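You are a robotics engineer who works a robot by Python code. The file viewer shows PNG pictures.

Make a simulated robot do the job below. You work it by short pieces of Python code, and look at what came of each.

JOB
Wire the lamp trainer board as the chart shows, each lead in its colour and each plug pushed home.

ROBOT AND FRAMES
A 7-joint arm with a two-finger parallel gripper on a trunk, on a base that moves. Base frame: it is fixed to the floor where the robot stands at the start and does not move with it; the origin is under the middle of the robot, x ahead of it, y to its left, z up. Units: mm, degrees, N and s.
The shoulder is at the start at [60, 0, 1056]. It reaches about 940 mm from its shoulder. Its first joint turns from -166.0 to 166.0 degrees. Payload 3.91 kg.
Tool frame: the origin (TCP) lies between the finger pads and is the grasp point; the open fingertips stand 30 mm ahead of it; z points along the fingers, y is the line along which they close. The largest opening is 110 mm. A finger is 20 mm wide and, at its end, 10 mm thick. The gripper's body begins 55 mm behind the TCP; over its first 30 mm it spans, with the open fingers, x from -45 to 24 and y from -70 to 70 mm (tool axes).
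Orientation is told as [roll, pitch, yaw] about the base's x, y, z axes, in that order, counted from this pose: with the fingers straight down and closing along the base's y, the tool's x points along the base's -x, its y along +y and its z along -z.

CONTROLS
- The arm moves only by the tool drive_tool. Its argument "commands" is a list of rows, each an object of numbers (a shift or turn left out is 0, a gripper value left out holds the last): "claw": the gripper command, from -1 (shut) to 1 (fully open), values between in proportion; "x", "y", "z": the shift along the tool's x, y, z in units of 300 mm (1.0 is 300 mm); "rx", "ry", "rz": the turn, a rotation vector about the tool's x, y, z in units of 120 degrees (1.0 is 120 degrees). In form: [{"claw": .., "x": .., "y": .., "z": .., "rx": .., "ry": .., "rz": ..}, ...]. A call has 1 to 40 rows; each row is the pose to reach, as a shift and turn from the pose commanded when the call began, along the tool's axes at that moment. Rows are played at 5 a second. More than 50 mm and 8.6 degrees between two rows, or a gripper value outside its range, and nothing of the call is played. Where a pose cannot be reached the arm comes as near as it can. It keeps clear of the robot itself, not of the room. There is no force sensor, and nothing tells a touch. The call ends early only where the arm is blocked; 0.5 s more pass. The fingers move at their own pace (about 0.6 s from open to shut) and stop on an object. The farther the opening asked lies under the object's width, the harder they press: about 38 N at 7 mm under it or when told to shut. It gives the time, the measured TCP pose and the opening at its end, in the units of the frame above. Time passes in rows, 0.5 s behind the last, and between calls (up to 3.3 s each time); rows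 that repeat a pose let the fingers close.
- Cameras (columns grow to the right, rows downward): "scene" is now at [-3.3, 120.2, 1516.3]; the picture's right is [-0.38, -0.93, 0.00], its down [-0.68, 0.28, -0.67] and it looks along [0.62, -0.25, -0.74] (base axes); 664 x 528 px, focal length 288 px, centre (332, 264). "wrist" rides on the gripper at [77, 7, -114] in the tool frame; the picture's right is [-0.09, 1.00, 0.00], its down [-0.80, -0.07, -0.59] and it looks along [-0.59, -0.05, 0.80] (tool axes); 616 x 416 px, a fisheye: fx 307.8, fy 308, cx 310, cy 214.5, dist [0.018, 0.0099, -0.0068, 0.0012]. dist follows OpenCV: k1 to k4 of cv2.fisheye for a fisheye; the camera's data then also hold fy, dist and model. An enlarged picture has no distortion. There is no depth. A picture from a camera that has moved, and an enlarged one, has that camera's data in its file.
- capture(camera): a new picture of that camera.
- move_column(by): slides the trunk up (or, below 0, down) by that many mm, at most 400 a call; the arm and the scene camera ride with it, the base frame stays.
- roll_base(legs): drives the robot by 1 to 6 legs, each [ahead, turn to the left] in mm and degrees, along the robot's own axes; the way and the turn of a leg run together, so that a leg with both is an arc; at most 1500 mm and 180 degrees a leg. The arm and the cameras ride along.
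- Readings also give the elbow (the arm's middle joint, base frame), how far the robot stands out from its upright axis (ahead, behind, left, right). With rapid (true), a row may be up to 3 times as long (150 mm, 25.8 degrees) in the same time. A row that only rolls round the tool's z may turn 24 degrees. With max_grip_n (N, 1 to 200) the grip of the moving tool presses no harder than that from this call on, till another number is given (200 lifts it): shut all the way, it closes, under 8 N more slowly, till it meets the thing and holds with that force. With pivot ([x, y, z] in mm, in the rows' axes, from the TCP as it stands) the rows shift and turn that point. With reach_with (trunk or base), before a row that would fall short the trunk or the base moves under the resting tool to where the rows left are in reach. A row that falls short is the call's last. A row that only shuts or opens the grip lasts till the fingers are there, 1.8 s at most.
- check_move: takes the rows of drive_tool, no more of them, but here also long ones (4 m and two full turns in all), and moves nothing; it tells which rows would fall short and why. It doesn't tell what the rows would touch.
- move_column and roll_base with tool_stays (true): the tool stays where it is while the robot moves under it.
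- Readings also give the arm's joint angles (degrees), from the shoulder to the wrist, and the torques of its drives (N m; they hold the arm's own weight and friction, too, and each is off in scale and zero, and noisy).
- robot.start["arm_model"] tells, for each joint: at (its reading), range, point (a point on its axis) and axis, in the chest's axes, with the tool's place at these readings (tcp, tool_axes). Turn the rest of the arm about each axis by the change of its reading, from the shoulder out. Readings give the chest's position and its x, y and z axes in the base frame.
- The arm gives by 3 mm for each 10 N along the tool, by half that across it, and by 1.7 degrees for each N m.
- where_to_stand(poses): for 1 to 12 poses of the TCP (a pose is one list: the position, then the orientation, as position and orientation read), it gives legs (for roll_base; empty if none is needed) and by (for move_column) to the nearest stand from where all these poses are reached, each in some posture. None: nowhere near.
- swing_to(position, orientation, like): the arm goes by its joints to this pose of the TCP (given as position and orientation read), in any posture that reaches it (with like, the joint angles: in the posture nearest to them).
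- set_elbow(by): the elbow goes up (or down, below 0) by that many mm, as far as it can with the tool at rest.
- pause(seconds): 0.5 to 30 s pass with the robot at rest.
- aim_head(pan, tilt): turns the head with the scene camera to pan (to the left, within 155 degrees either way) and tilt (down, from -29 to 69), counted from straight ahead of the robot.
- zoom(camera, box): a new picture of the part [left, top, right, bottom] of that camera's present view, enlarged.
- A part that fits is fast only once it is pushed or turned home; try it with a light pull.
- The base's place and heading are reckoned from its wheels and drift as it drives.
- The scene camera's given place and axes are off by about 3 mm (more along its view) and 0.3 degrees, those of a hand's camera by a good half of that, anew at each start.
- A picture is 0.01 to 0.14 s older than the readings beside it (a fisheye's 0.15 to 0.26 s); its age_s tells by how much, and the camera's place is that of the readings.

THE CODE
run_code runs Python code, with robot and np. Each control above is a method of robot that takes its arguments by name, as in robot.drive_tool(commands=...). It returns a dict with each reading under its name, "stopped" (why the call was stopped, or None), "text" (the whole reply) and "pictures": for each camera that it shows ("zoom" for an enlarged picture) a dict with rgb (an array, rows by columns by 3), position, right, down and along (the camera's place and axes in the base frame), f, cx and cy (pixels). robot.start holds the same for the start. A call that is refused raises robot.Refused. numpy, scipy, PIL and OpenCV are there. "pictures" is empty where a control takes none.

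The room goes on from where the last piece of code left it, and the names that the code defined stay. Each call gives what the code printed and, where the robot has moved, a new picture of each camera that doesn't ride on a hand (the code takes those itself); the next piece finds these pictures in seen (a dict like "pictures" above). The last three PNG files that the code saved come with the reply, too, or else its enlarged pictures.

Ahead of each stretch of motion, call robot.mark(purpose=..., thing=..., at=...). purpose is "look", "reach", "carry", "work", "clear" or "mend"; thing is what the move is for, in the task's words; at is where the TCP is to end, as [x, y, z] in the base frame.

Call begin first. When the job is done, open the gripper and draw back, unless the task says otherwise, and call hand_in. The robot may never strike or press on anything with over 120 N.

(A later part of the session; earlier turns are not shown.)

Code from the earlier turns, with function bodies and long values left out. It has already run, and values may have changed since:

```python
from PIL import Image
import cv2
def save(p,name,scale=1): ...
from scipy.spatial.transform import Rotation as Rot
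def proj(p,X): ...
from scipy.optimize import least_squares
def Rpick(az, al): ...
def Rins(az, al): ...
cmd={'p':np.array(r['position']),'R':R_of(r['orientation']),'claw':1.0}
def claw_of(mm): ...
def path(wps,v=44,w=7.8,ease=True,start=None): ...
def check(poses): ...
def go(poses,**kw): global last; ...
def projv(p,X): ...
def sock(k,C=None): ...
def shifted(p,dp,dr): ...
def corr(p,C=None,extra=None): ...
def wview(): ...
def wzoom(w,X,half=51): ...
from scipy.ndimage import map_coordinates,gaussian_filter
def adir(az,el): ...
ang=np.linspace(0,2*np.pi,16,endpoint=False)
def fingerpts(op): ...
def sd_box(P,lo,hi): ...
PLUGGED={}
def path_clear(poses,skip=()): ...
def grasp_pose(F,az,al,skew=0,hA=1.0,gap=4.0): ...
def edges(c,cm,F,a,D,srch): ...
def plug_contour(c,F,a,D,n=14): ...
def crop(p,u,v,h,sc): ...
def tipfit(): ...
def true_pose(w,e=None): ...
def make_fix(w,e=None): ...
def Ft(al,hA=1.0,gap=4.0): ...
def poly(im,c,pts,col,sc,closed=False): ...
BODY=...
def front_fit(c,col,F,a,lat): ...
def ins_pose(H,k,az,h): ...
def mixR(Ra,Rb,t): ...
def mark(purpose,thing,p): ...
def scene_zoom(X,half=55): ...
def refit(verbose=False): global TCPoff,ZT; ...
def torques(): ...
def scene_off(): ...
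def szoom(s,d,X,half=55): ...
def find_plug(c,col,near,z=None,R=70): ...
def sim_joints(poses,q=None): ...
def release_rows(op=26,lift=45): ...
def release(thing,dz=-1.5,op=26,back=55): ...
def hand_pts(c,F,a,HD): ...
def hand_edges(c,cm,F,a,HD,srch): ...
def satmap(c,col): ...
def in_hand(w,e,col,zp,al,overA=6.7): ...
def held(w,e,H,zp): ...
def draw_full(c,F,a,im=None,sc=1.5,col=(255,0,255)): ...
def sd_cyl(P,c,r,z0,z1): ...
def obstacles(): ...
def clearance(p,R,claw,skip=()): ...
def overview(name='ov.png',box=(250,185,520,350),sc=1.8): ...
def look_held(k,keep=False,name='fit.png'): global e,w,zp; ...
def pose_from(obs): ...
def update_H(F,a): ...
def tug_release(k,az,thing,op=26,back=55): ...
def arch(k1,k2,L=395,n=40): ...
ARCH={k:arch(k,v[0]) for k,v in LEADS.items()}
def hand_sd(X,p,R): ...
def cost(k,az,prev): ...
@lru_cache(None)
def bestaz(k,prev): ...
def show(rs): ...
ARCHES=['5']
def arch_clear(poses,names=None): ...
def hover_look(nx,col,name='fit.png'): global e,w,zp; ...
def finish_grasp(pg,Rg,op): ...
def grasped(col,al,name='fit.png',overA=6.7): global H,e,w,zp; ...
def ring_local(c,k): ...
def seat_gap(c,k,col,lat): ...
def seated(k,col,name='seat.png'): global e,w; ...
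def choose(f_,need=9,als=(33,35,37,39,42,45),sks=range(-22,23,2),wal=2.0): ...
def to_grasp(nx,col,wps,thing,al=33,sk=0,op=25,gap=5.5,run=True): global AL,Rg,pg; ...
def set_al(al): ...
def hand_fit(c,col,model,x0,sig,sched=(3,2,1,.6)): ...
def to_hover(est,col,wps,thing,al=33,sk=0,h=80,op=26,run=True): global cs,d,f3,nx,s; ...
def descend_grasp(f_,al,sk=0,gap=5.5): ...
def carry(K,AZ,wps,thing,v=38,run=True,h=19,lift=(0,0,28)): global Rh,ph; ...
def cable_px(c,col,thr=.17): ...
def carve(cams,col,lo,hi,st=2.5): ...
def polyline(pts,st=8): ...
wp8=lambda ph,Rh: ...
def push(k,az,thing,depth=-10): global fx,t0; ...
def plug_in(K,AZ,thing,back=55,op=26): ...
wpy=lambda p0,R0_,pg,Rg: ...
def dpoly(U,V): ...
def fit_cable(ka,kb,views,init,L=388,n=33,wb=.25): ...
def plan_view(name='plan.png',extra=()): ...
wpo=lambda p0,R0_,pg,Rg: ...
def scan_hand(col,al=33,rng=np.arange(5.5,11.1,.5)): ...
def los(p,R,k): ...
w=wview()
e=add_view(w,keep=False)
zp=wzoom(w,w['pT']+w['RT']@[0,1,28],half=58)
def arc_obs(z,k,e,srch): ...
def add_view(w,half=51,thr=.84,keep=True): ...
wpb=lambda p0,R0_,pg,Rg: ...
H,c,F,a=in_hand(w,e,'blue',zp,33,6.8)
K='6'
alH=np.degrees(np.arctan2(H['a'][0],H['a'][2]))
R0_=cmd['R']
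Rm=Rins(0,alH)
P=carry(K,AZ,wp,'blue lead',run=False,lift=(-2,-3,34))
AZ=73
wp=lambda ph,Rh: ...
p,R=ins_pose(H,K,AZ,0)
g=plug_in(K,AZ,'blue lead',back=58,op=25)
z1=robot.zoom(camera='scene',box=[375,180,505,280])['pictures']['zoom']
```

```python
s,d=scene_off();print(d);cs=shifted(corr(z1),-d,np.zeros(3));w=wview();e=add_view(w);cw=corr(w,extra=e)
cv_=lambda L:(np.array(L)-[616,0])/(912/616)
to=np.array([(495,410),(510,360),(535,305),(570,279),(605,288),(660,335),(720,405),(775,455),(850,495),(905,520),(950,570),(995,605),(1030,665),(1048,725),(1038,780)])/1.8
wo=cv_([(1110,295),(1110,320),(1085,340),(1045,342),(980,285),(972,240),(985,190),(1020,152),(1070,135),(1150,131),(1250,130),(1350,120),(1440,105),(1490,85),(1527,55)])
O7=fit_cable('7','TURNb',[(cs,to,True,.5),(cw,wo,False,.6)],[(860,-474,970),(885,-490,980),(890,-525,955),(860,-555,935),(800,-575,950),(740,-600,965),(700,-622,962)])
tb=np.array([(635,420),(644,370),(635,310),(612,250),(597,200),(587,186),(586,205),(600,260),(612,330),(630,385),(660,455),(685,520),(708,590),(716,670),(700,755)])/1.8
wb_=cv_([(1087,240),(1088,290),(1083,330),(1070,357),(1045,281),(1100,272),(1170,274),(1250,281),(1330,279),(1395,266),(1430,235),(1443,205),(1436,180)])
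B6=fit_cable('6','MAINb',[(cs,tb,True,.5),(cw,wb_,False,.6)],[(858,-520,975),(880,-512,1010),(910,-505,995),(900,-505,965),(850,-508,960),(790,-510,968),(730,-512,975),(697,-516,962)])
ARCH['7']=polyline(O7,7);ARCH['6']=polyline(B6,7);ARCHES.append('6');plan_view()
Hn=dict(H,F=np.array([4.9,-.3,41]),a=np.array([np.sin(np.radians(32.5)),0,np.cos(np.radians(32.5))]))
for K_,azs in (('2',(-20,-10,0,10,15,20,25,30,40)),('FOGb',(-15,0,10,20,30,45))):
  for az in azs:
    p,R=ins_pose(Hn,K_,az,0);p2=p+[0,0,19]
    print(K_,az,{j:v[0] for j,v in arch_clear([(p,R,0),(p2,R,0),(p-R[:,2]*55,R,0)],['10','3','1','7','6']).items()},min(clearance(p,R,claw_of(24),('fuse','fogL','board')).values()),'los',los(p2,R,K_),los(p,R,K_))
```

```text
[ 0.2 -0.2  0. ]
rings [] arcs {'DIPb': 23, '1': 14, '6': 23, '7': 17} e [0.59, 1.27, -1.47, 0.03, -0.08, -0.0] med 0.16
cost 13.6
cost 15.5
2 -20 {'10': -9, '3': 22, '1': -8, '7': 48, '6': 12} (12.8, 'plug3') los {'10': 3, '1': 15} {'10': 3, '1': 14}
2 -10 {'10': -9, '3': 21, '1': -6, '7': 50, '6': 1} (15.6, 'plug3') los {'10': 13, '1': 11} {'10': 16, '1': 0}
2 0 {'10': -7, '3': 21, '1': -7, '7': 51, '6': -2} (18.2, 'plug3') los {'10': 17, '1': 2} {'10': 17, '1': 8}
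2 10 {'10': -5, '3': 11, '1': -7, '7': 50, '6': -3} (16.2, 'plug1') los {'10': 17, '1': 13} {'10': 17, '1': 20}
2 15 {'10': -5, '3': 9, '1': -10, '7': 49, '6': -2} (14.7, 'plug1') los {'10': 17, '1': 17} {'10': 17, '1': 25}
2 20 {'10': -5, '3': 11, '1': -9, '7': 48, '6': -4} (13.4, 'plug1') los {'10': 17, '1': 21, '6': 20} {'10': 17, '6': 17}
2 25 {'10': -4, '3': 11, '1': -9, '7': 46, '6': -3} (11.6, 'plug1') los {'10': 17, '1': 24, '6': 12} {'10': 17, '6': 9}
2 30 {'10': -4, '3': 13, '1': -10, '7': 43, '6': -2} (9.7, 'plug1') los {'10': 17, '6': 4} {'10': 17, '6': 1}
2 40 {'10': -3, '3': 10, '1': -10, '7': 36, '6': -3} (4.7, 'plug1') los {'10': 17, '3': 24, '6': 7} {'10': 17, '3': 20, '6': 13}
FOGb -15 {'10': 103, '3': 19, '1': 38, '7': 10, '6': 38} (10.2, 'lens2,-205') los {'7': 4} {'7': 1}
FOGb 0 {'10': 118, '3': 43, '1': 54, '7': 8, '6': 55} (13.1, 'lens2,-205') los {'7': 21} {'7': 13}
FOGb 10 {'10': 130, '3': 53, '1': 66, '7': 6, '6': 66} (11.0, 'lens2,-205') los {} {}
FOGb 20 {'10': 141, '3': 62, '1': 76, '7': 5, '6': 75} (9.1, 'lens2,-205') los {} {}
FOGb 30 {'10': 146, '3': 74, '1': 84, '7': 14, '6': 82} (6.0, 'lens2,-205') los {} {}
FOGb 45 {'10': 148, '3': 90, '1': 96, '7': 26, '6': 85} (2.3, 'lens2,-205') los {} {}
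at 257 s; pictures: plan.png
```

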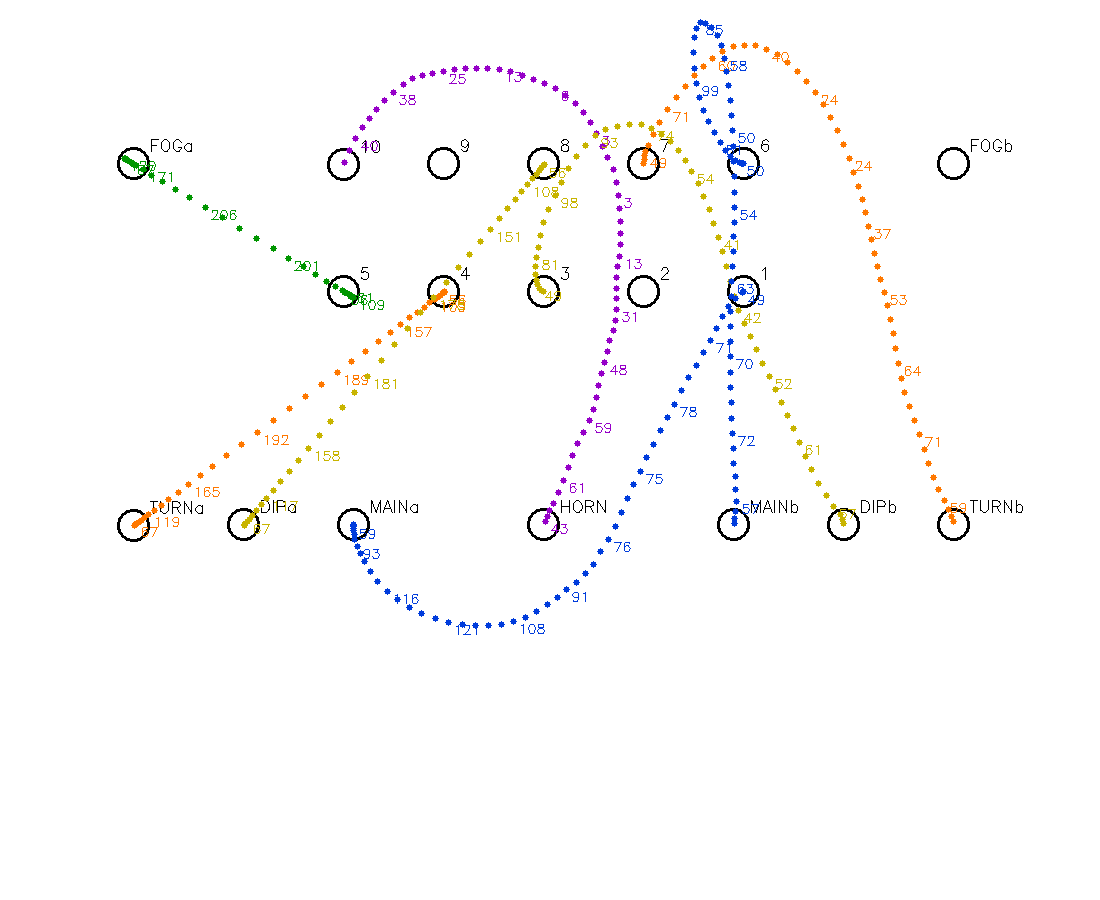

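```python
print(BODY.min(0),BODY.max(0))
for th in (135,145,155,165,175,185,195):
    for rr in (335,355):
        F_=np.r_[sock('2')[:2]+rr*adir(th,0)[:2],857.1];print(th,rr,F_[:2],end=' ');choose(dict(F=F_,az=th),als=(33,35,37,39,42,45,50),sks=range(-24,25,3))
cs=szoom(s,d,(657,-115,857));nx=find_plug(cs,'green',(657,-115));save(draw_full(cs,nx['F'],nx['a'],sc=1.1),'zs.png')
for al in (33,37):
  for sk in (0,5,10,15,20,25):
    pg,Rg=grasp_pose(nx['F'],nx['az'],al,sk,hA=0,gap=5.5);print(al,sk,clearance(pg,Rg,claw_of(30),('table',)))
cs2=szoom(s,d,(680,315,857));nx2=find_plug(cs2,'green',(680,318))
```

```text
[ -46.  -58. -235.] [ 46.  58. -53.]
135 335 [ 560.6 -235. ] no grasp
135 355 [ 546.5 -220.8] no grasp
145 335 [ 523.1 -279.7] no grasp
145 355 [ 506.7 -268.2] no grasp
155 335 [ 493.9 -330.3] no grasp
155 355 [ 475.8 -321.8] al 45 skew 0 {'fing': (43.5, 'hlR'), 'body': (9.2, 'hlR'), 'cam': (113.5, 'lens-161,95')}
165 335 [ 473.9 -385.2] al 50 skew 0 {'fing': (50.6, 'horn'), 'body': (10.3, 'hornc'), 'cam': (122.2, 'hornc')}
165 355 [ 454.6 -380. ] al 42 skew -6 {'fing': (60.8, 'horn'), 'body': (10.3, 'hornc'), 'cam': (114.6, 'hornc')}
175 335 [ 463.8 -442.7] al 45 skew 0 {'fing': (56.8, 'hornc'), 'body': (11.9, 'hornc'), 'cam': (113.6, 'hornc')}
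175 355 [ 443.9 -440.9] al 37 skew -3 {'fing': (70.0, 'horn'), 'body': (9.9, 'horn'), 'cam': (106.2, 'hornc')}
185 335 [ 463.8 -501.1] al 42 skew -6 {'fing': (56.8, 'hlL'), 'body': (9.0, 'hlL'), 'cam': (116.6, 'lens-161,-95')}
185 355 [ 443.9 -502.8] al 37 skew 0 {'fing': (71.0, 'hlL'), 'body': (9.5, 'hlL'), 'cam': (116.6, 'lens-161,-95')}
195 335 [ 473.9 -558.6] al 45 skew 9 {'fing': (44.3, 'hlL'), 'body': (9.4, 'hlL'), 'cam': (120.2, 'lens-161,-95')}
195 355 [ 454.6 -563.7] al 39 skew 3 {'fing': (58.8, 'hlL'), 'body': (9.3, 'lens-161,-95'), 'cam': (117.5, 'lens-161,-150')}
green plug [ 658.7 -133.   857.1] az -92.3 med 0.15 n 49
33 0 {'fing': (24.9, 'chartbase'), 'body': (10.4, 'chart'), 'cam': (88.7, 'chart')}
33 5 {'fing': (26.8, 'chartbase'), 'body': (17.5, 'chart'), 'cam': (95.0, 'chart')}
33 10 {'fing': (27.4, 'chartbase'), 'body': (24.3, 'chart'), 'cam': (100.6, 'chart')}
33 15 {'fing': (27.4, 'chartbase'), 'body': (31.0, 'chart'), 'cam': (105.6, 'chart')}
33 20 {'fing': (27.5, 'chartbase'), 'body': (36.1, 'chartbase'), 'cam': (110.4, 'chart')}
33 25 {'fing': (27.7, 'chartbase'), 'body': (41.4, 'chartbase'), 'cam': (115.1, 'chart')}
37 0 {'fing': (25.8, 'chartbase'), 'body': (10.7, 'chart'), 'cam': (88.7, 'chart')}
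37 5 {'fing': (27.5, 'chartbase'), 'body': (17.8, 'chart'), 'cam': (94.9, 'chart')}
37 10 {'fing': (27.5, 'chartbase'), 'body': (24.3, 'chart'), 'cam': (100.4, 'chart')}
37 15 {'fing': (27.4, 'chartbase'), 'body': (30.5, 'chart'), 'cam': (105.2, 'chart')}
37 20 {'fing': (27.5, 'chartbase'), 'body': (36.5, 'chart'), 'cam': (109.2, 'chart')}
37 25 {'fing': (27.6, 'chartbase'), 'body': (42.2, 'chart'), 'cam': (113.2, 'chart')}
green plug [676.9 325.9 857.1] az 87.3 med 0.38 n 42
at 257 s; pictures: zs.png
```

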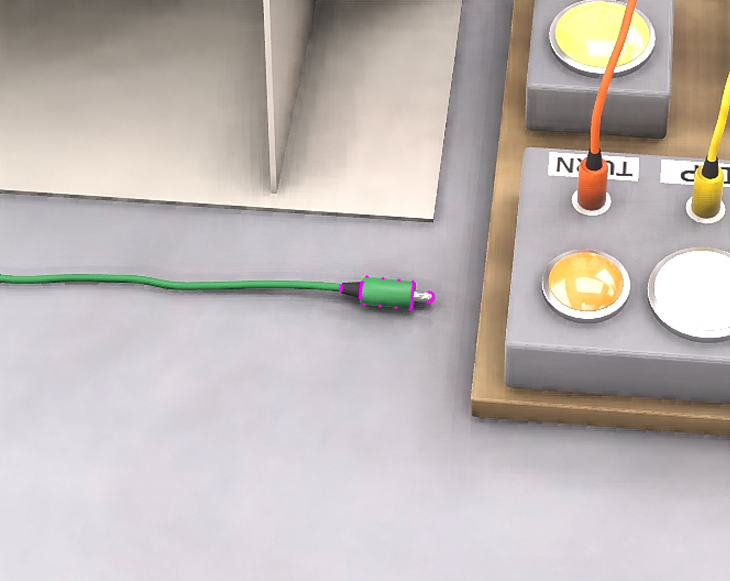

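```python
wpg=lambda p0,R0_,pg,Rg:[((815,-590,1050),.05),((690,-540,1110),.28),((575,-350,1095),.62),((590,-170,1030),.92),(pg+[-10,2,72],1.0)]
P=to_grasp(nx,'green',wpg,'green lead',al=33,sk=12,op=30,gap=5.5,run=False)
for j in ('4','1','6'): print(j,[round(hand_sd(ARCH[j],p,R).min()) for p,R,_ in P])
for th in (165,180,195):
    F_=np.r_[sock('2')[:2]+355*adir(th,0)[:2],857.1];pg_,Rg_=grasp_pose(F_,th,40,0,hA=0,gap=5)
    q0=np.array([40,55,45,100,-60,15,25.]);pa,Ra=ins_pose(Hn,'2',17,40)
    PP=path([(pg_+[0,0,90],Rg_),(pg_,Rg_)],start=dict(p=pa,R=Ra,claw=0));print(th,sim_joints(PP,q0)[-1],arch_clear(PP[-1:],['1','6','3']))
```

```text
at grasp {'fing': (27.4, 'chartbase'), 'body': (27.1, 'chart'), 'cam': (102.7, 'chart')}
24 {'fing': (26.0, 'table', 19), 'body': (34.9, 'chart', 19), 'cam': (105.8, 'chart', 18)} {'5': (185, 9), '4': (83, 15), '10': (113, 0), '8': (104, 12), '3': (61, 0), '1': (53, 0), '7': (38, 0), '6': (44, 0)}
every row is in reach
[[ 41.2  83.5  77.   33.8 -45.   83.1 -84.5   0. ]
 [ 61.8  60.8  77.6  81.9 -50.7  74.2 -66.1   0. ]
 [ 59.4  40.6  78.4 115.4 -59.4  68.4 -40.5   0. ]
 [ 17.   44.6  63.5 111.1 -65.8  89.2 -17.5   0. ]
 [-15.7  66.6  48.5  80.1 -73.9 108.3 -19.8   0. ]
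 [-23.3  81.7  42.2  60.6 -80.7 106.3 -26.2   0. ]]
4 [182, 195, 197, 198, 195, 188, 181, 163, 148, 132, 115, 100, 97, 90, 84, 83, 88, 97, 99, 103, 111, 115, 118, 118]
1 [53, 80, 95, 107, 117, 117, 103, 86, 70, 65, 68, 76, 91, 113, 140, 166, 188, 204, 206, 207, 211, 214, 215, 215]
6 [44, 75, 90, 99, 110, 114, 123, 139, 163, 190, 217, 244, 272, 300, 329, 356, 378, 392, 393, 392, 395, 396, 397, 397]
165 [ 37.1  66.9  39.9 103.3 -26.   74.8  34.6   0. ] {'1': (-30, 0), '6': (66, 0), '3': (98, 0)}
180 [ 39.6  65.3  36.4 103.  -36.9  80.6  21.8   0. ] {'1': (1, 0), '6': (47, 0), '3': (74, 0)}
195 [ 41.2  64.9  33.4  99.6 -49.1  84.6   7.9   0. ] {'1': (30, 0), '6': (32, 0), '3': (47, 0)}
at 257 s; pictures: scene
```

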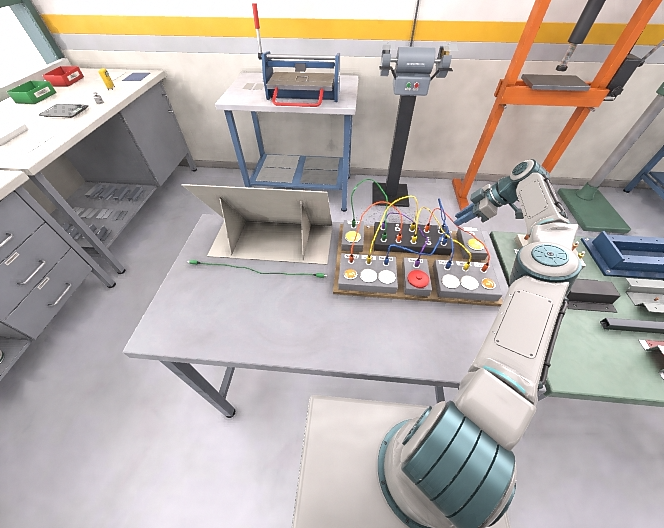

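```python
P=to_grasp(nx,'green',wpg,'green lead',al=33,sk=12,op=30,gap=6.0,run=True);o=scan_hand('green',rng=np.arange(5.5,9.1,.5))
```

```text
at grasp {'fing': (27.5, 'chartbase'), 'body': (27.3, 'chart'), 'cam': (102.8, 'chart')}
24 {'fing': (26.0, 'table', 19), 'body': (35.1, 'chart', 19), 'cam': (105.9, 'chart', 18)} {'5': (185, 9), '4': (83, 15), '10': (113, 0), '8': (104, 12), '3': (61, 0), '1': (53, 0), '7': (38, 0), '6': (44, 0)}
every row is in reach
t 262.2 n 24 pos [652.6 -97.3 875.2] err [-3.4 -0.6  3.6] [-0.2 -0.  -0.1] open 12.5 q [-29.0, 77.8, 29.1, 61.0, -69.2, 99.5, -27.7]
rings [] arcs {'FOGa': 23} e [-0.51, 1.6, -0.7, 0.02, 0.02, 0.01] med 0.23
in hand [ 5.8  -1.03 42.52] al 36.48 gap 7.61 A over table 0.93 yaw,tilt [-2.7  -3.68] med 0.3
torques [-0.45, -22.03, 1.94, -4.77, -0.5, -0.25, 0.27]
5.5 cost [0.525, 0.554] nose up 4.9 -> rest height 8.7 gap 8.1
6.0 cost [0.405, 0.429] nose up 4.2 -> rest height 8.4 gap 7.9
6.5 cost [0.347, 0.35] nose up 3.5 -> rest height 8.1 gap 7.6
7.0 cost [0.274, 0.285] nose up 2.8 -> rest height 7.8 gap 7.4
7.5 cost [0.244, 0.266] nose up 2.1 -> rest height 7.5 gap 7.1
8.0 cost [0.274, 0.278] nose up 1.4 -> rest height 7.2 gap 6.8
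8.5 cost [0.328, 0.372] nose up 0.8 -> rest height 6.9 gap 6.5
9.0 cost [0.343, 0.451] nose up 0.1 -> rest height 6.6 gap 6.2
at 262 s; pictures: scene, fit.png
```

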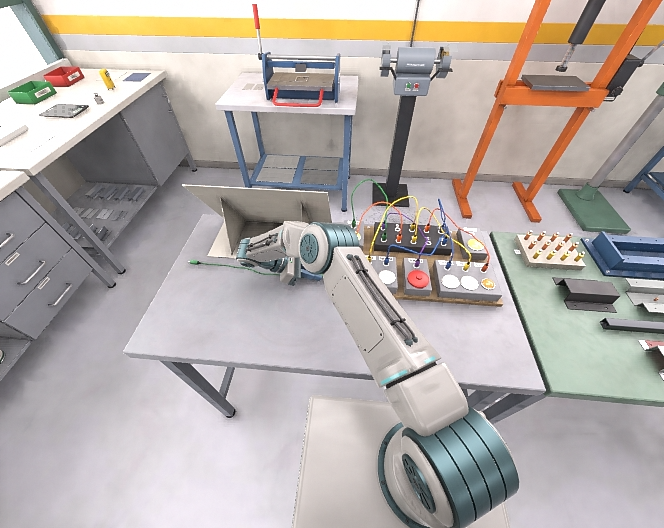

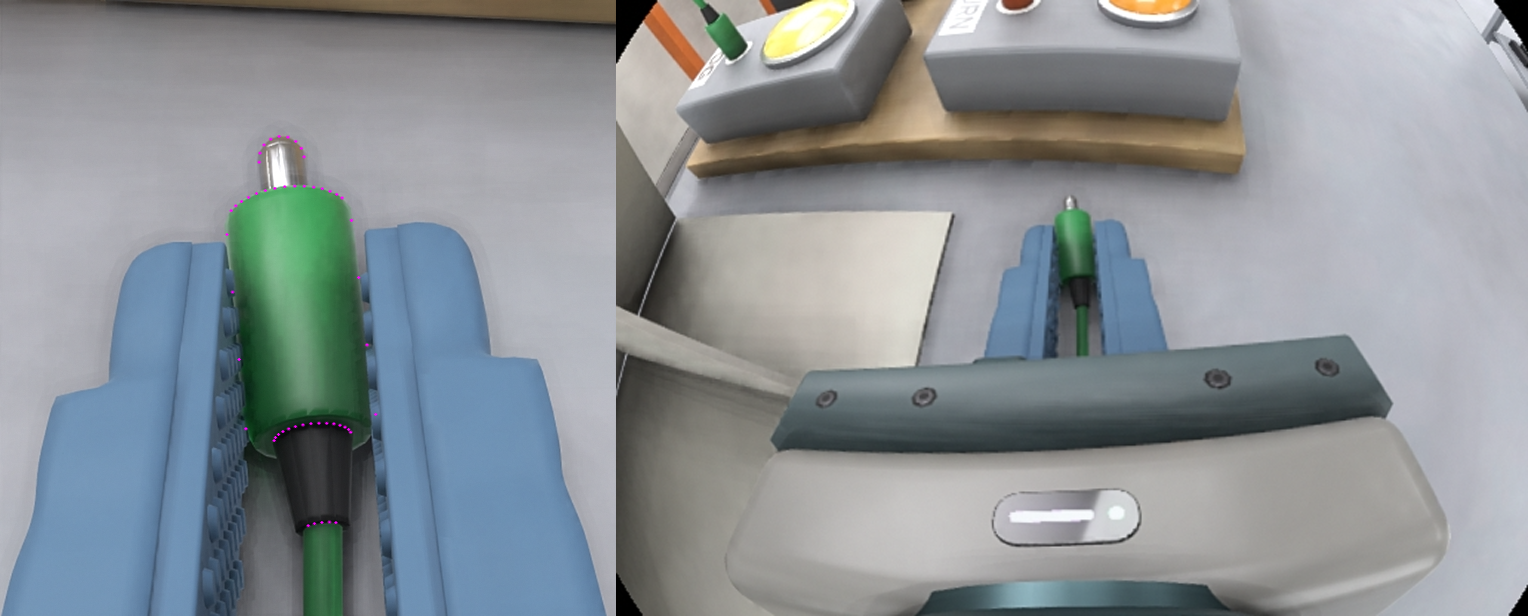

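```python
H,c,F,a=in_hand(w,e,'green',zp,33,7.5)
K='2';AZ=17
def trail(P,F0):
    X=np.array(F0[:2],float);out=[]
    for i in range(1,len(P)):
        for t in (.25,.5,.75,1):
            p=P[i-1][0]*(1-t)+P[i][0]*t;R=P[i][1];T=p+R@(H['F']-H['a']*36);ex=-R@H['a'];v=np.r_[X,857]-T;th=np.degrees(np.arccos(ex@v/np.linalg.norm(v)))
            Lc=387-43*(th/110)**2;dz=T[2]-857;r=np.sqrt(max(Lc**2-dz**2,0))+36;dd=X-T[:2];n=np.linalg.norm(dd)
            if n>r: X=T[:2]+dd/n*r
        out.append(np.r_[X,n,r,np.degrees(np.arctan2(dd[1],dd[0]))])
    return np.array(out)
rt=np.array([np.sin(np.radians(AZ)),-np.cos(np.radians(AZ)),0])
wp=lambda ph,Rh:[((560,-190,965),.08),((455,-400,975),.3),((420,-660,1085),.62),((560,-610,1125),.88),((700,-510,1072),1.0),(ph+rt*7+[-16,-5,52],1.0),(ph+rt*6+[-1,0,10],1.0)]
P=carry(K,AZ,wp,'green lead',run=False,lift=(-10,2,45))
print(trail([(cmd['p'],cmd['R'],0)]+P,nx2['F'])[::2])
for j in ('1','10','6'): print(j,[round(np.linalg.norm(ARCH[j]-(p+R@(H['F']+H['a']*10)),axis=1).min()) for p,R,_ in P[-12:]],[round(hand_sd(ARCH[j],p,R).min()) for p,R,_ in P[-12:]])
```

```text
in hand [ 6.19 -0.99 41.27] al 35.05 gap 7.08 A over table 0.93 yaw,tilt [-2.77 -2.24] med 0.17
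seat {'fing': (12.0, 'plug1'), 'body': (38.5, 'plugHORN'), 'cam': (44.0, 'plugMAINb')}
35 {'fing': (18.9, 'plug1', 31), 'body': (55.3, 'plugHORN', 32), 'cam': (59.4, 'plugMAINb', 32)} {'5': (110, 33), '4': (74, 33), '10': (-5, 33), '8': (64, 33), '3': (15, 32), '1': (-4, 33), '7': (49, 33), '6': (6, 32)}
would fall short: row 13, 14, 15, 16 (row 13: joint 4 at its end (1 is at the shoulder); short by 10.0 mm and 1.0 degrees; another posture of the arm reaches the last pose; with reach_with the robot looks for a place from which the rows are in reach)
[[-28.9  76.7  29.4  61.7 -68.9  99.8 -27.9   0. ]
 [-17.3  55.6  34.2  98.6 -62.8  90.   -8.8   0. ]
 [ -1.3  39.3  35.6 129.3 -65.4  67.8   8.3   0. ]
 [ 21.4  23.1  29.4 147.  -79.   41.9  11.6   2.2]
 [ 53.2  10.2  24.3 144.1 -61.   19.1 -30.4   0.1]
 [ 93.3  10.9  48.4 128.3   0.9  30.7 -87.6   0. ]
 [ 78.   21.   48.8 116.    9.2  32.1 -65.7   0. ]
 [ 55.1  32.1  40.8 110.4   9.4  18.6 -48.7   0. ]
 [ 37.6  49.7  29.7  96.4   6.2  11.1 -44.6   0. ]]
[[ 676.7  323.1  421.1  421.7   86.7]
 [ 672.9  289.7  422.5  415.2   82. ]
 [ 660.4  224.   419.5  410.7   77.3]
 [ 642.6  156.   417.7  408.6   74. ]
 [ 621.2   87.   416.4  407.2   71.9]
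 [ 597.5   16.6  414.7  405.3   71.2]
 [ 573.7  -55.9  410.1  400.5   72.4]
 [ 551.  -132.3  400.1  390.1   74.1]
 [ 529.2 -213.6  383.8  373.3   75.7]
 [ 507.7 -304.   354.8  343.2   77.3]
 [ 498.5 -347.8  300.4  299.3   81.7]
 [ 498.  -365.4  258.5  257.4   96.2]
 [ 502.3 -385.2  226.5  227.2  114. ]
 [ 502.3 -385.2  221.3  241.2  132.6]
 [ 502.3 -385.2  239.4  275.5  149.1]
 [ 502.3 -385.2  282.2  320.1  158.4]
 [ 502.3 -385.2  310.2  361.7  162.5]
 [ 502.3 -385.2  307.7  367.6  163.6]]
1 [229, 198, 165, 132, 99, 66, 36, 13, 28, 46, 57, 57] [217, 190, 161, 133, 104, 79, 53, 26, 6, -2, -4, -4]
10 [268, 235, 201, 166, 132, 100, 74, 53, 33, 20, 19, 19] [260, 231, 200, 168, 137, 106, 78, 53, 29, 4, -5, -5]
6 [213, 181, 149, 117, 88, 62, 43, 31, 34, 56, 70, 70] [216, 189, 162, 135, 107, 79, 55, 32, 10, 6, 9, 9]
at 262 s; pictures: scene
```

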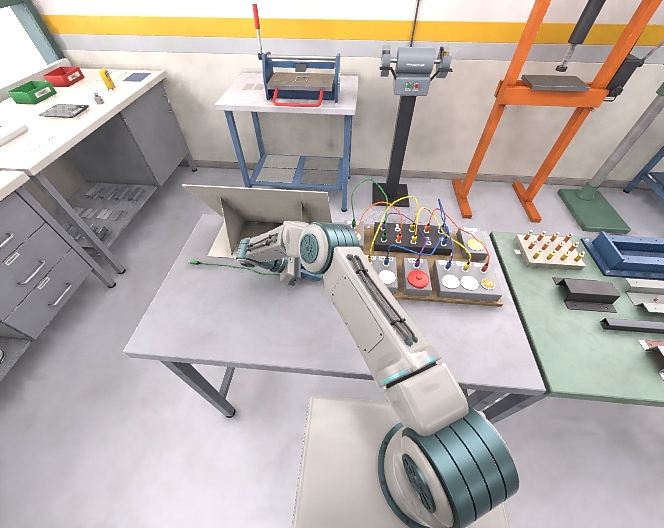

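```python
R0_=cmd['R'];alH=np.degrees(np.arctan2(H['a'][0],H['a'][2]));ph,Rh=ins_pose(H,K,AZ,19)
def Rp(az,pitch):  # plug pointing to az, pitched nose-down by pitch degrees
    return Rot.from_rotvec(np.radians(pitch)*np.array([-np.sin(np.radians(az)),np.cos(np.radians(az)),0])).as_matrix()@Rpick(az,alH)
tail=lambda ph,Rh:[((700,-505,1072),Rh),(ph+rt*7+[-16,-5,52],Rh),(ph+rt*6+[-1,0,10],Rh)]
cands={'low':[((555,-140,945),Rp(-95,3)),((430,-260,935),Rp(-115,8)),((380,-450,950),Rp(-125,18)),((385,-640,1030),Rp(-135,40)),((450,-690,1100),Rp(-148,62)),((580,-600,1110),Rp(-160,84))],
 'high':[((570,-125,985),Rp(-95,8)),((440,-215,1080),Rp(-115,22)),((385,-400,1135),Rp(-130,38)),((400,-610,1150),Rp(-145,55)),((540,-590,1140),Rp(-158,80))],
 'mid':[((560,-125,965),Rp(-95,6)),((425,-225,1020),Rp(-115,16)),((375,-430,1080),Rp(-130,32)),((395,-640,1125),Rp(-145,52)),((540,-610,1130),Rp(-158,80))]}
for nm,W in cands.items():
    P=path([(cmd['p']+(-10,2,45),R0_)]+[(np.array(p,float),R) for p,R in W+tail(ph,Rh)]+[(ph,Rh)],v=42);T=trail([(cmd['p'],cmd['R'],0)]+P,nx2['F']);Q=sim_joints(P)
    print(nm,len(P),'q4max',Q[:,3].max().round(1),'q6',Q[:,5].max().round(1),'err',Q[:,7].max().round(1),'end',Q[-1]);print(T[6::3])
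```

```text
low 34 q4max 144.0 q6 101.3 err 0.0 end [ 36.3  50.6  28.6  96.9   9.8   9.4 -47.9   0. ]
[[ 632.1  172.8  426.1  416.9   66.5]
 [ 582.    64.4  427.   416.8   65.2]
 [ 534.   -47.3  423.2  413.1   68.4]
 [ 495.6 -162.7  410.1  399.7   74. ]
 [ 465.9 -288.2  371.2  361.5   79. ]
 [ 456.5 -394.   291.3  286.7   92.6]
 [ 457.4 -402.2  239.5  244.9  118.2]
 [ 457.4 -402.2  245.   254.4  147.2]
 [ 457.4 -402.2  313.6  317.8  163.9]
 [ 457.4 -402.2  347.2  369.1  168.4]]
high 32 q4max 139.1 q6 100.9 err 0.0 end [ 29.6  48.4  18.9  96.9  43.2  12.1 -76.9   0. ]
[[ 634.1  176.4  386.1  376.    66.6]
 [ 570.6   46.5  347.4  334.7   63.3]
 [ 506.   -92.8  307.8  295.6   67.3]
 [ 461.5 -228.4  278.4  267.3   75.7]
 [ 436.4 -368.7  242.4  233.7   83.8]
 [ 442.4 -418.5  188.5  186.1  113.5]
 [ 455.8 -441.5  203.6  212.   148.4]
 [ 455.8 -441.5  276.2  292.1  168.5]
 [ 455.8 -441.5  344.2  362.5  173.8]]
mid 33 q4max 143.7 q6 101.1 err 0.0 end [ 32.2  49.1  22.6  96.9  32.6  10.8 -68.    0. ]
[[ 632.7  183.2  408.   398.5   65.1]
 [ 574.4   66.9  390.5  379.2   63.5]
 [ 517.5  -57.8  366.5  355.1   67.5]
 [ 472.  -190.8  336.6  325.1   74.3]
 [ 441.1 -340.   297.7  285.5   81.7]
 [ 439.3 -388.7  236.3  234.7  101.6]
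 [ 456.4 -429.   208.7  209.5  134.1]
 [ 456.4 -429.   251.   268.2  161.3]
 [ 456.4 -429.   331.6  341.5  170.5]]
at 262 s; pictures: none, as the robot has not moved
```

```python
W=[((570,-125,985),Rp(-95,8)),((435,-215,1080),Rp(-115,22)),((378,-400,1135),Rp(-130,38)),((385,-620,1150),Rp(-145,55)),((525,-595,1118),Rp(-158,78))]
wp=lambda ph,Rh:W+tail(ph,Rh)
P=carry(K,AZ,wp,'green lead',v=40,run=False,lift=(-10,2,45));T=trail([(cmd['p'],cmd['R'],0)]+P,nx2['F']);print(T[6::3],T[-1])
H0=dict(H)
if 'every row' in check(P) and T[-1,0]<452:
    mark('carry','green lead',ph);go(P);F,a=look_held(K);overview()
```

```text
seat {'fing': (12.0, 'plug1'), 'body': (38.5, 'plugHORN'), 'cam': (44.0, 'plugMAINb')}
35 {'fing': (18.8, 'plug1', 31), 'body': (55.3, 'plugHORN', 32), 'cam': (59.4, 'plugMAINb', 32)} {'5': (110, 33), '4': (74, 33), '10': (-5, 33), '8': (64, 33), '3': (15, 32), '1': (-4, 33), '7': (49, 33), '6': (6, 32)}
every row is in reach
[[-28.8  76.6  29.4  61.9 -68.9  99.9 -27.9   0. ]
 [-16.7  54.4  38.8  91.  -49.5  94.5  -8.    0. ]
 [  0.9  28.8  48.  118.8 -30.5  78.8  -0.1   0. ]
 [ 23.2  -5.4  38.4 138.  -11.5  63.1 -32.6   0. ]
 [ 37.1  -9.6  13.4 137.4  -9.4  55.7 -62.6   0. ]
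 [ 48.    0.7   0.2 125.9   6.4  52.2 -83.8   0. ]
 [ 44.5  13.3   7.3 120.1  32.2  38.3 -82.9   0. ]
 [ 35.5  25.7  15.1 111.7  43.   24.5 -76.8   0. ]
 [ 28.7  46.7  16.7  96.5  44.   14.6 -76.7   0. ]]
[[ 639.1  188.4  389.3  380.1   67.2]
 [ 580.4   69.   353.9  341.9   62.6]
 [ 515.4  -62.8  315.7  303.8   65.3]
 [ 466.5 -191.5  285.3  274.8   72.9]
 [ 435.2 -325.   260.9  250.3   79.8]
 [ 426.2 -391.8  213.5  222.1   96.5]
 [ 426.2 -391.8  233.4  236.1  126.3]
 [ 434.  -396.9  265.5  263.6  151.4]
 [ 452.6 -404.   321.8  320.6  164.7]
 [ 452.6 -404.   351.5  369.2  168.9]] [ 452.6 -404.   351.5  369.2  168.9]
at 262 s; pictures: scene
```

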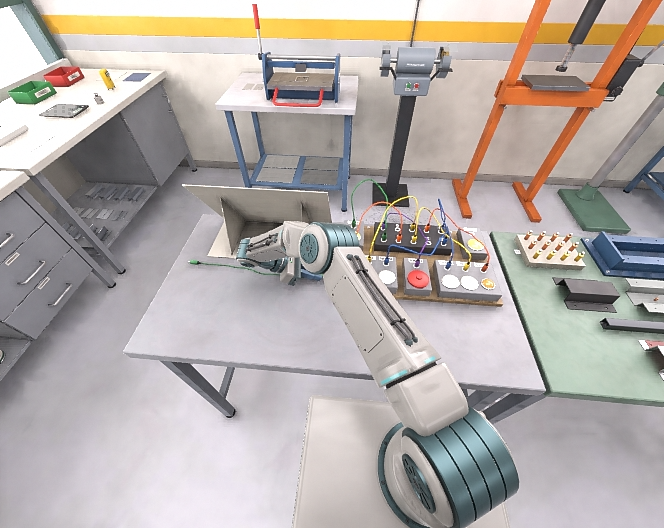

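```python
W=[((570,-125,985),Rp(-95,8)),((435,-215,1080),Rp(-115,22)),((378,-400,1135),Rp(-130,38)),((385,-648,1150),Rp(-145,55)),((525,-615,1115),Rp(-158,78))]
tail=lambda ph,Rh:[((690,-512,1064),Rh),(ph+rt*7+[-16,-5,52],Rh),(ph+rt*6+[-1,0,10],Rh)]
P=carry(K,AZ,wp,'green lead',v=40,run=False,lift=(-10,2,45));T=trail([(cmd['p'],cmd['R'],0)]+P,nx2['F']);print(T[-1])
print([round(np.linalg.norm(ARCH['1']-(p+R@(H['F']+H['a']*10)),axis=1).min()) for p,R,_ in P[-10:]])
if 'every row' in check(P) and T[-1,0]<456:
    mark('carry','green lead',ph);go(P);F,a=look_held(K);overview()
```

```text
seat {'fing': (12.0, 'plug1'), 'body': (38.5, 'plugHORN'), 'cam': (44.0, 'plugMAINb')}
36 {'fing': (18.8, 'plug1', 32), 'body': (55.3, 'plugHORN', 33), 'cam': (59.4, 'plugMAINb', 33)} {'5': (110, 34), '4': (74, 34), '10': (-5, 34), '8': (64, 34), '3': (15, 33), '1': (-4, 34), '7': (49, 34), '6': (6, 33)}
every row is in reach
[[-28.9  76.6  29.4  61.8 -68.9  99.9 -27.9   0. ]
 [-16.8  54.5  38.8  90.8 -49.6  94.6  -8.1   0. ]
 [  0.5  29.2  47.9 118.6 -30.8  79.    0.1   0. ]
 [ 23.   -5.1  38.9 137.8 -11.6  63.3 -31.9   0. ]
 [ 36.7  -9.6  14.2 137.7 -10.1  55.9 -61.8   0. ]
 [ 49.6   2.9  -0.2 122.7  -0.1  54.4 -84.8   0. ]
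 [ 48.1  12.5   5.6 119.3  27.8  42.2 -85.3   0. ]
 [ 39.7  22.9  14.4 114.9  41.7  27.3 -80.2   0. ]
 [ 28.3  41.3  14.7  99.   44.1  17.9 -75.4   0. ]]
[ 446.3 -423.5  354.5  369.3  172.2]
[169, 134, 100, 67, 36, 10, 27, 45, 57, 57]
t 269.7 n 36 pos [ 776.5 -478.4  960.2] err [-3.4 -0.3  3.7] [-0.1 -0.   0.1] open 12.1 q [30.8, 46.7, 20.4, 97.6, 37.0, 12.6, -71.0]
rings ['FOGb'] arcs {'MAINa': 20, '3': 23, '4': 23} e [0.66, 0.97, -2.01, -0.13, -0.15, -0.16] med 0.3
slip along,side,yaw,pivot [-0.5   0.36  1.78  0.17] med 0.34 axis [-0.01  0.03 -1.  ]
F - socket [-2.81  1.33 22.89] tip [-2.89  1.6  12.89]
at 272 s; pictures: scene, fit.png, ov.png
```

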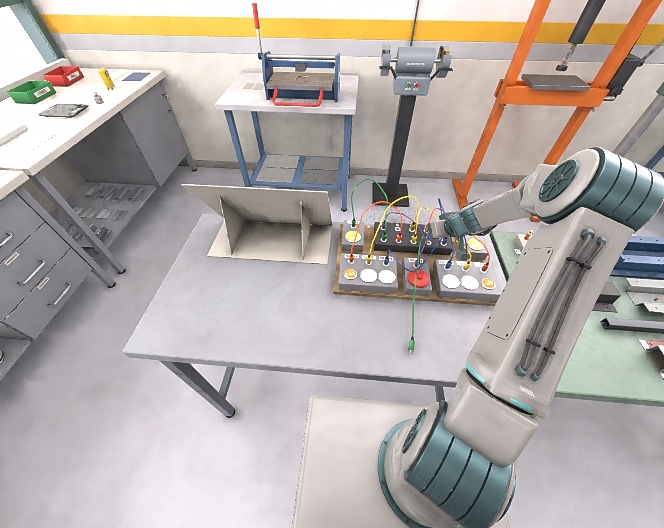

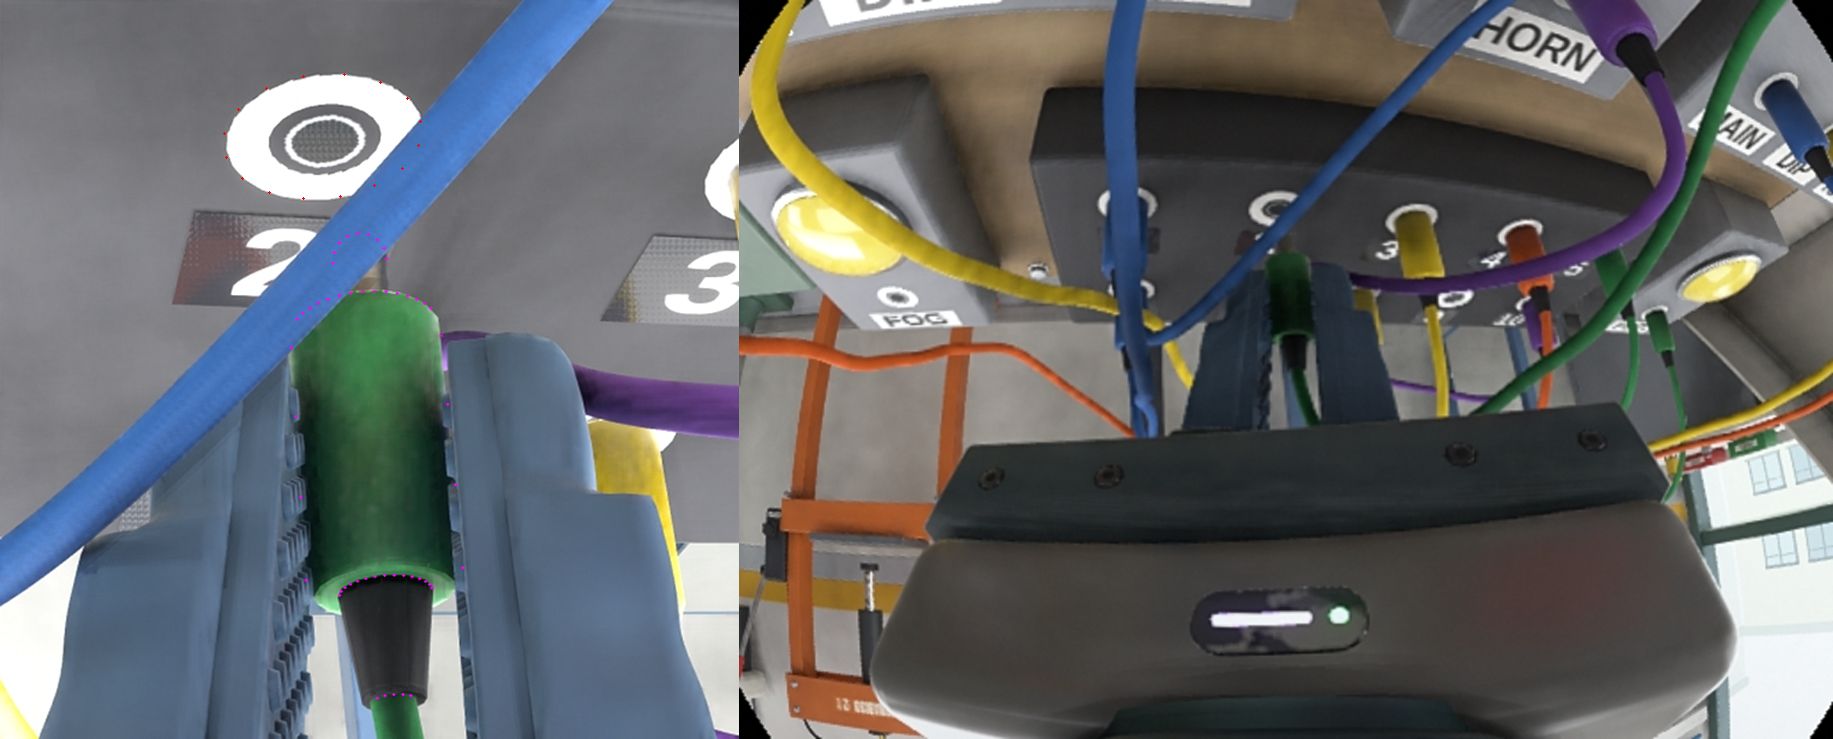

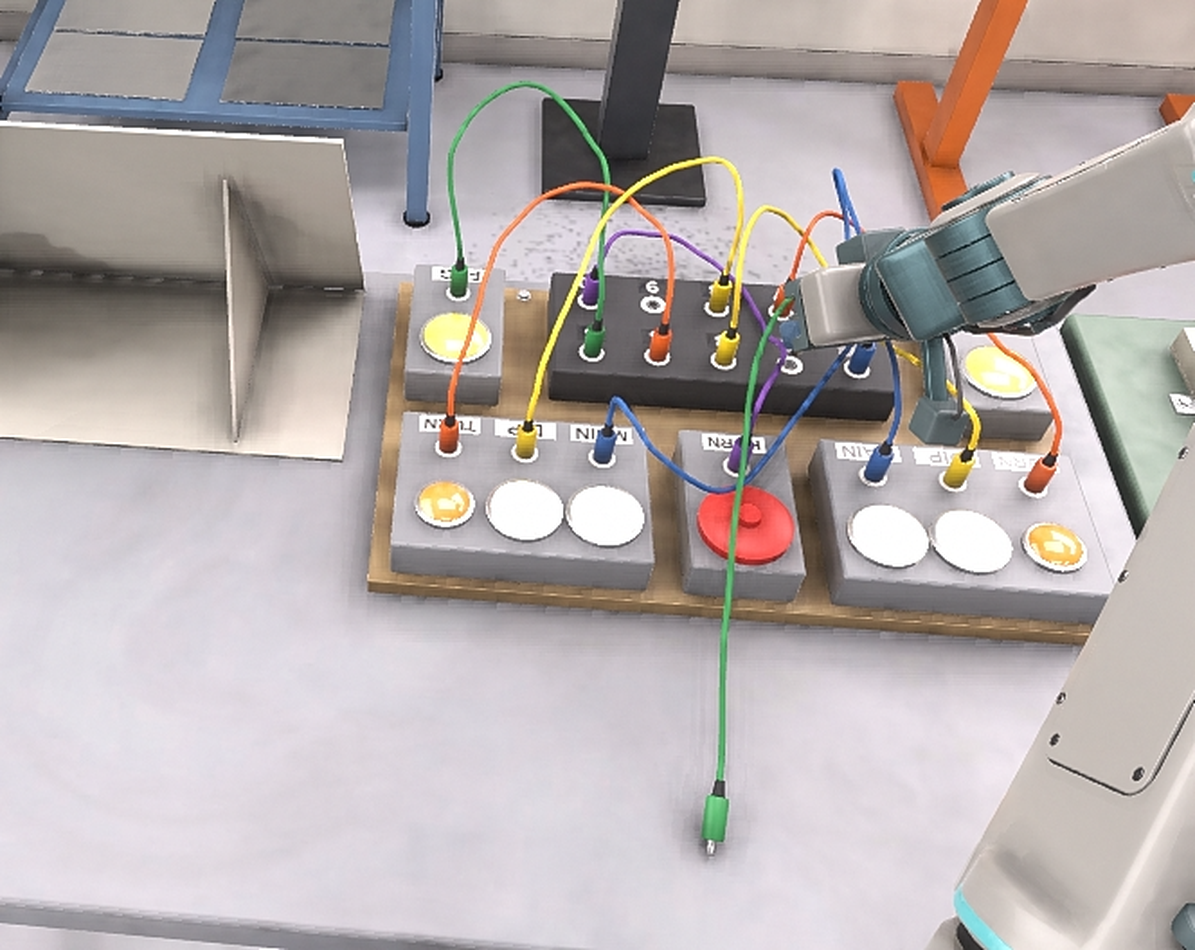

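```python
F,a=look_held(K)
def refine_e(ks,e):
    Z={k:wzoom(w,sock(k),51) for k in ks}
    def full_obs(z,k,e,srch):
        c=corr(z,extra=e);X=sock(k);g0=gaussian_filter(z['rgb'].astype('f4').min(2),.8)
        th=np.radians(np.arange(0,360,6));U=np.c_[np.cos(th),np.sin(th),0*th]
        uv=np.array(projv(c,X+U*9.55)).T;tg=np.array(projv(c,X+U*9.55+np.c_[-U[:,1],U[:,0],0*th]*.2)).T-uv;n=np.c_[tg[:,1],-tg[:,0]];n/=np.linalg.norm(n,axis=1)[:,None]
        n*=np.sign(((uv-proj(c,X))*n).sum(1))[:,None];px=c['f']/((X-c['position'])@c['along']);s_=np.arange(-srch*px,srch*px,.25)
        S=uv[:,None]+n[:,None]*s_[None,:,None];g=map_coordinates(g0,[S[...,1],S[...,0]],order=1,mode='nearest');gr=-np.gradient(g,axis=1)*4
        j=gr.argmax(1);ok=(gr.max(1)>10)&(j>0)&(j<len(s_)-1)&(g[np.arange(len(j)),np.maximum(j-10,0)]>150)
        return (z,(X+U*9.55)[ok],(uv+n*s_[j][:,None])[ok],n[ok],px)
    for srch in (1.2,.6,.4):
        A={k:(full_obs if k not in PLUGGED else arc_obs)(z,k,e,srch) for k,z in Z.items()}
        def f(y): return np.concatenate([((np.array(projv(corr(z,extra=y),X)).T-uv)*n).sum(1)/px/.2 for z,X,uv,n,px in A.values()]+[y/[1.5,1.5,1.5,.12,.12,.12]])
        s_=least_squares(f,e,loss='cauchy',f_scale=1);e=s_.x
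    print({k:len(o[1]) for k,o in A.items()},np.round(e,2),round(float(np.median(np.abs(s_.fun))),2));return e
e=refine_e(['2','3','4','FOGb','MAINa'],e)
c,F,a=held(w,e,H,zp)
with np.printoptions(precision=2): print('F-socket',F-sock(K),'tip',F+a*10-sock(K))
im=draw_full(c,F,a,sc=1.5)
for t in ang:
    uv=(proj(c,sock(K)+9.55*np.array([np.cos(t),np.sin(t),0]))+.5)*1.5-.5;cv2.circle(im,(int(round(uv[0])),int(round(uv[1]))),2,(255,0,0),-1)
Image.fromarray(im).save('z1.png')
```

```text
rings ['FOGb', '2'] arcs {'MAINa': 23, '1': 15, '6': 13, '3': 23, '4': 23} e [0.4, 0.52, -1.79, 0.03, -0.02, -0.02] med 0.17
slip along,side,yaw,pivot [-0.33  0.11  1.82  0.2 ] med 0.38 axis [-0.01  0.03 -1.  ]
F - socket [-3.09  1.06 23.05] tip [-3.2   1.36 13.05]
{'2': 52, '3': 23, '4': 23, 'FOGb': 60, 'MAINa': 22} [ 0.4  0.5 -1.8  0.  -0.  -0. ] 0.27
slip along,side,yaw,pivot [-0.33  0.11  1.82  0.2 ] med 0.38 axis [-0.01  0.03 -1.  ]
F-socket [-3.12  1.01 23.08] tip [-3.24  1.31 13.09]
at 278 s; pictures: fit.png, z1.png
```

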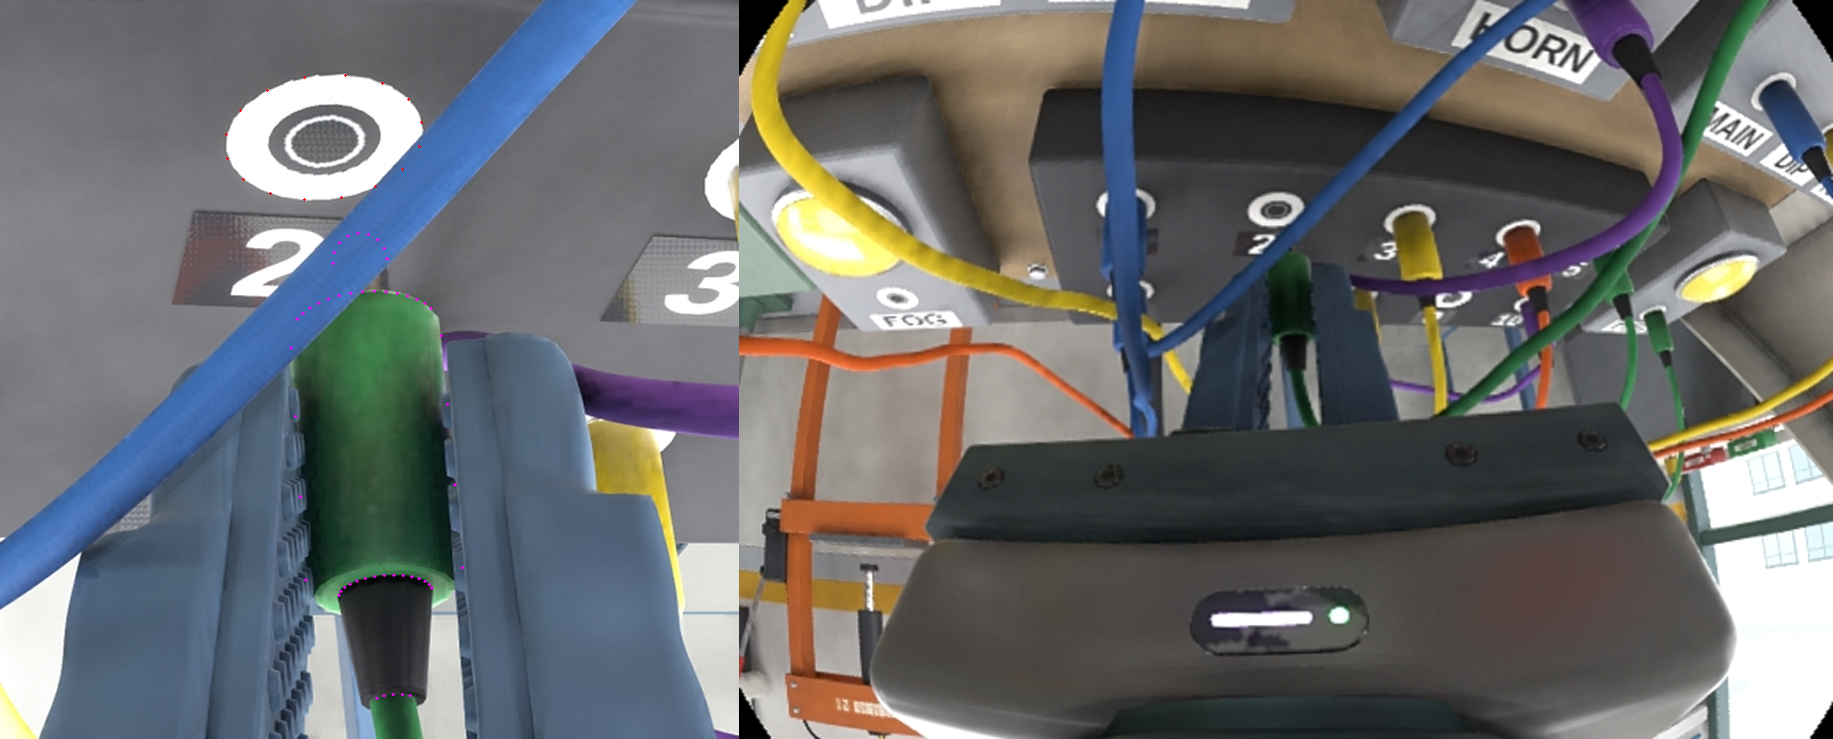

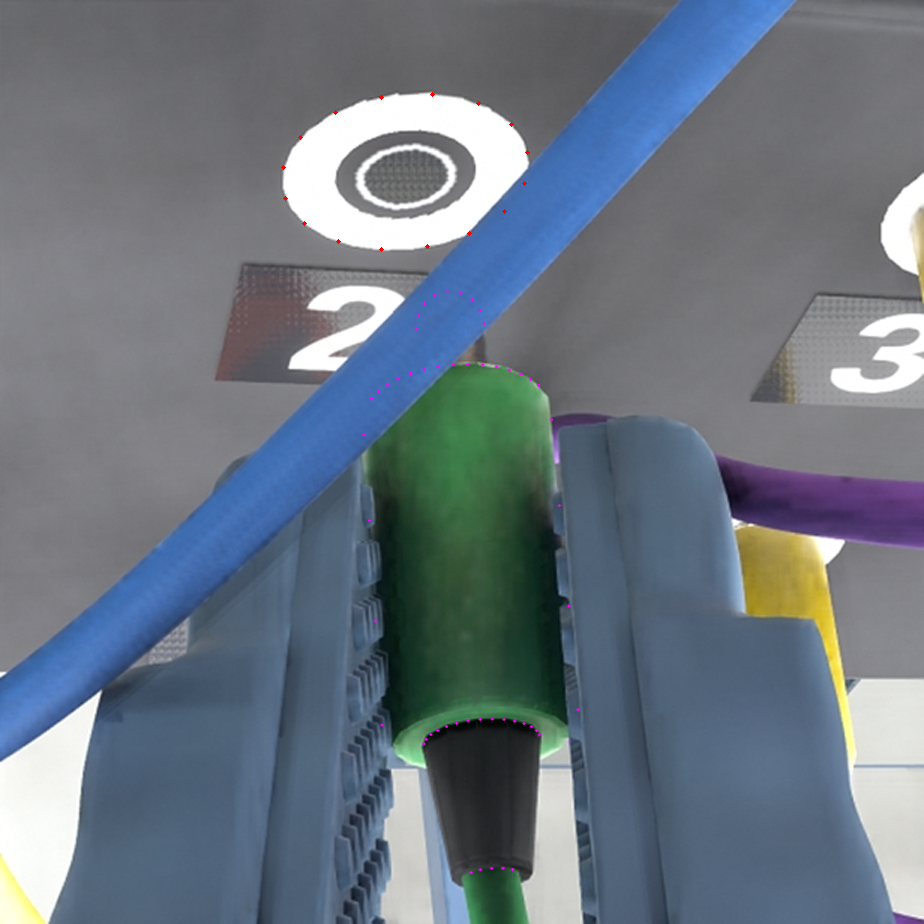

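```python
update_H(F,a)
g=plug_in(K,AZ,'green lead',back=62,op=24);print(g);overview()
```

```text
cmd-true [ 2.93 -0.39 -3.71] [-0.04  0.08 -0.18]
t 279.2 n 7 pos [ 779.2 -478.6  936.8] err [-3.4 -0.7 15.9] [ 0.1 -1.2 -0.1] open 12.0 q [32.9, 50.6, 24.1, 97.6, 36.1, 6.5, -73.4]
torque change [-1.  14.7 -3.5  6.6 -0.4  0.3  0. ]
rings ['FOGb'] arcs {'1': 16, '3': 23, '4': 23, '5': 23} e [-1.22, 0.88, 0.12, -0.14, 0.16, -0.14] med 0.21
slip along,side,yaw,pivot [-0.24  0.22  0.51  2.67] med 0.34 axis [-0.03 -0.   -1.  ]
F - socket [ 0.52 -0.06  0.47] tip [ 0.24 -0.09 -9.52]
SEAT 2 gap 1.03 side -0.4 med 0.56 ring shift [-0.1  0.1  0. ]
NOT SEATED, holding
None
at 279 s; pictures: scene, fit.png, ov.png
```

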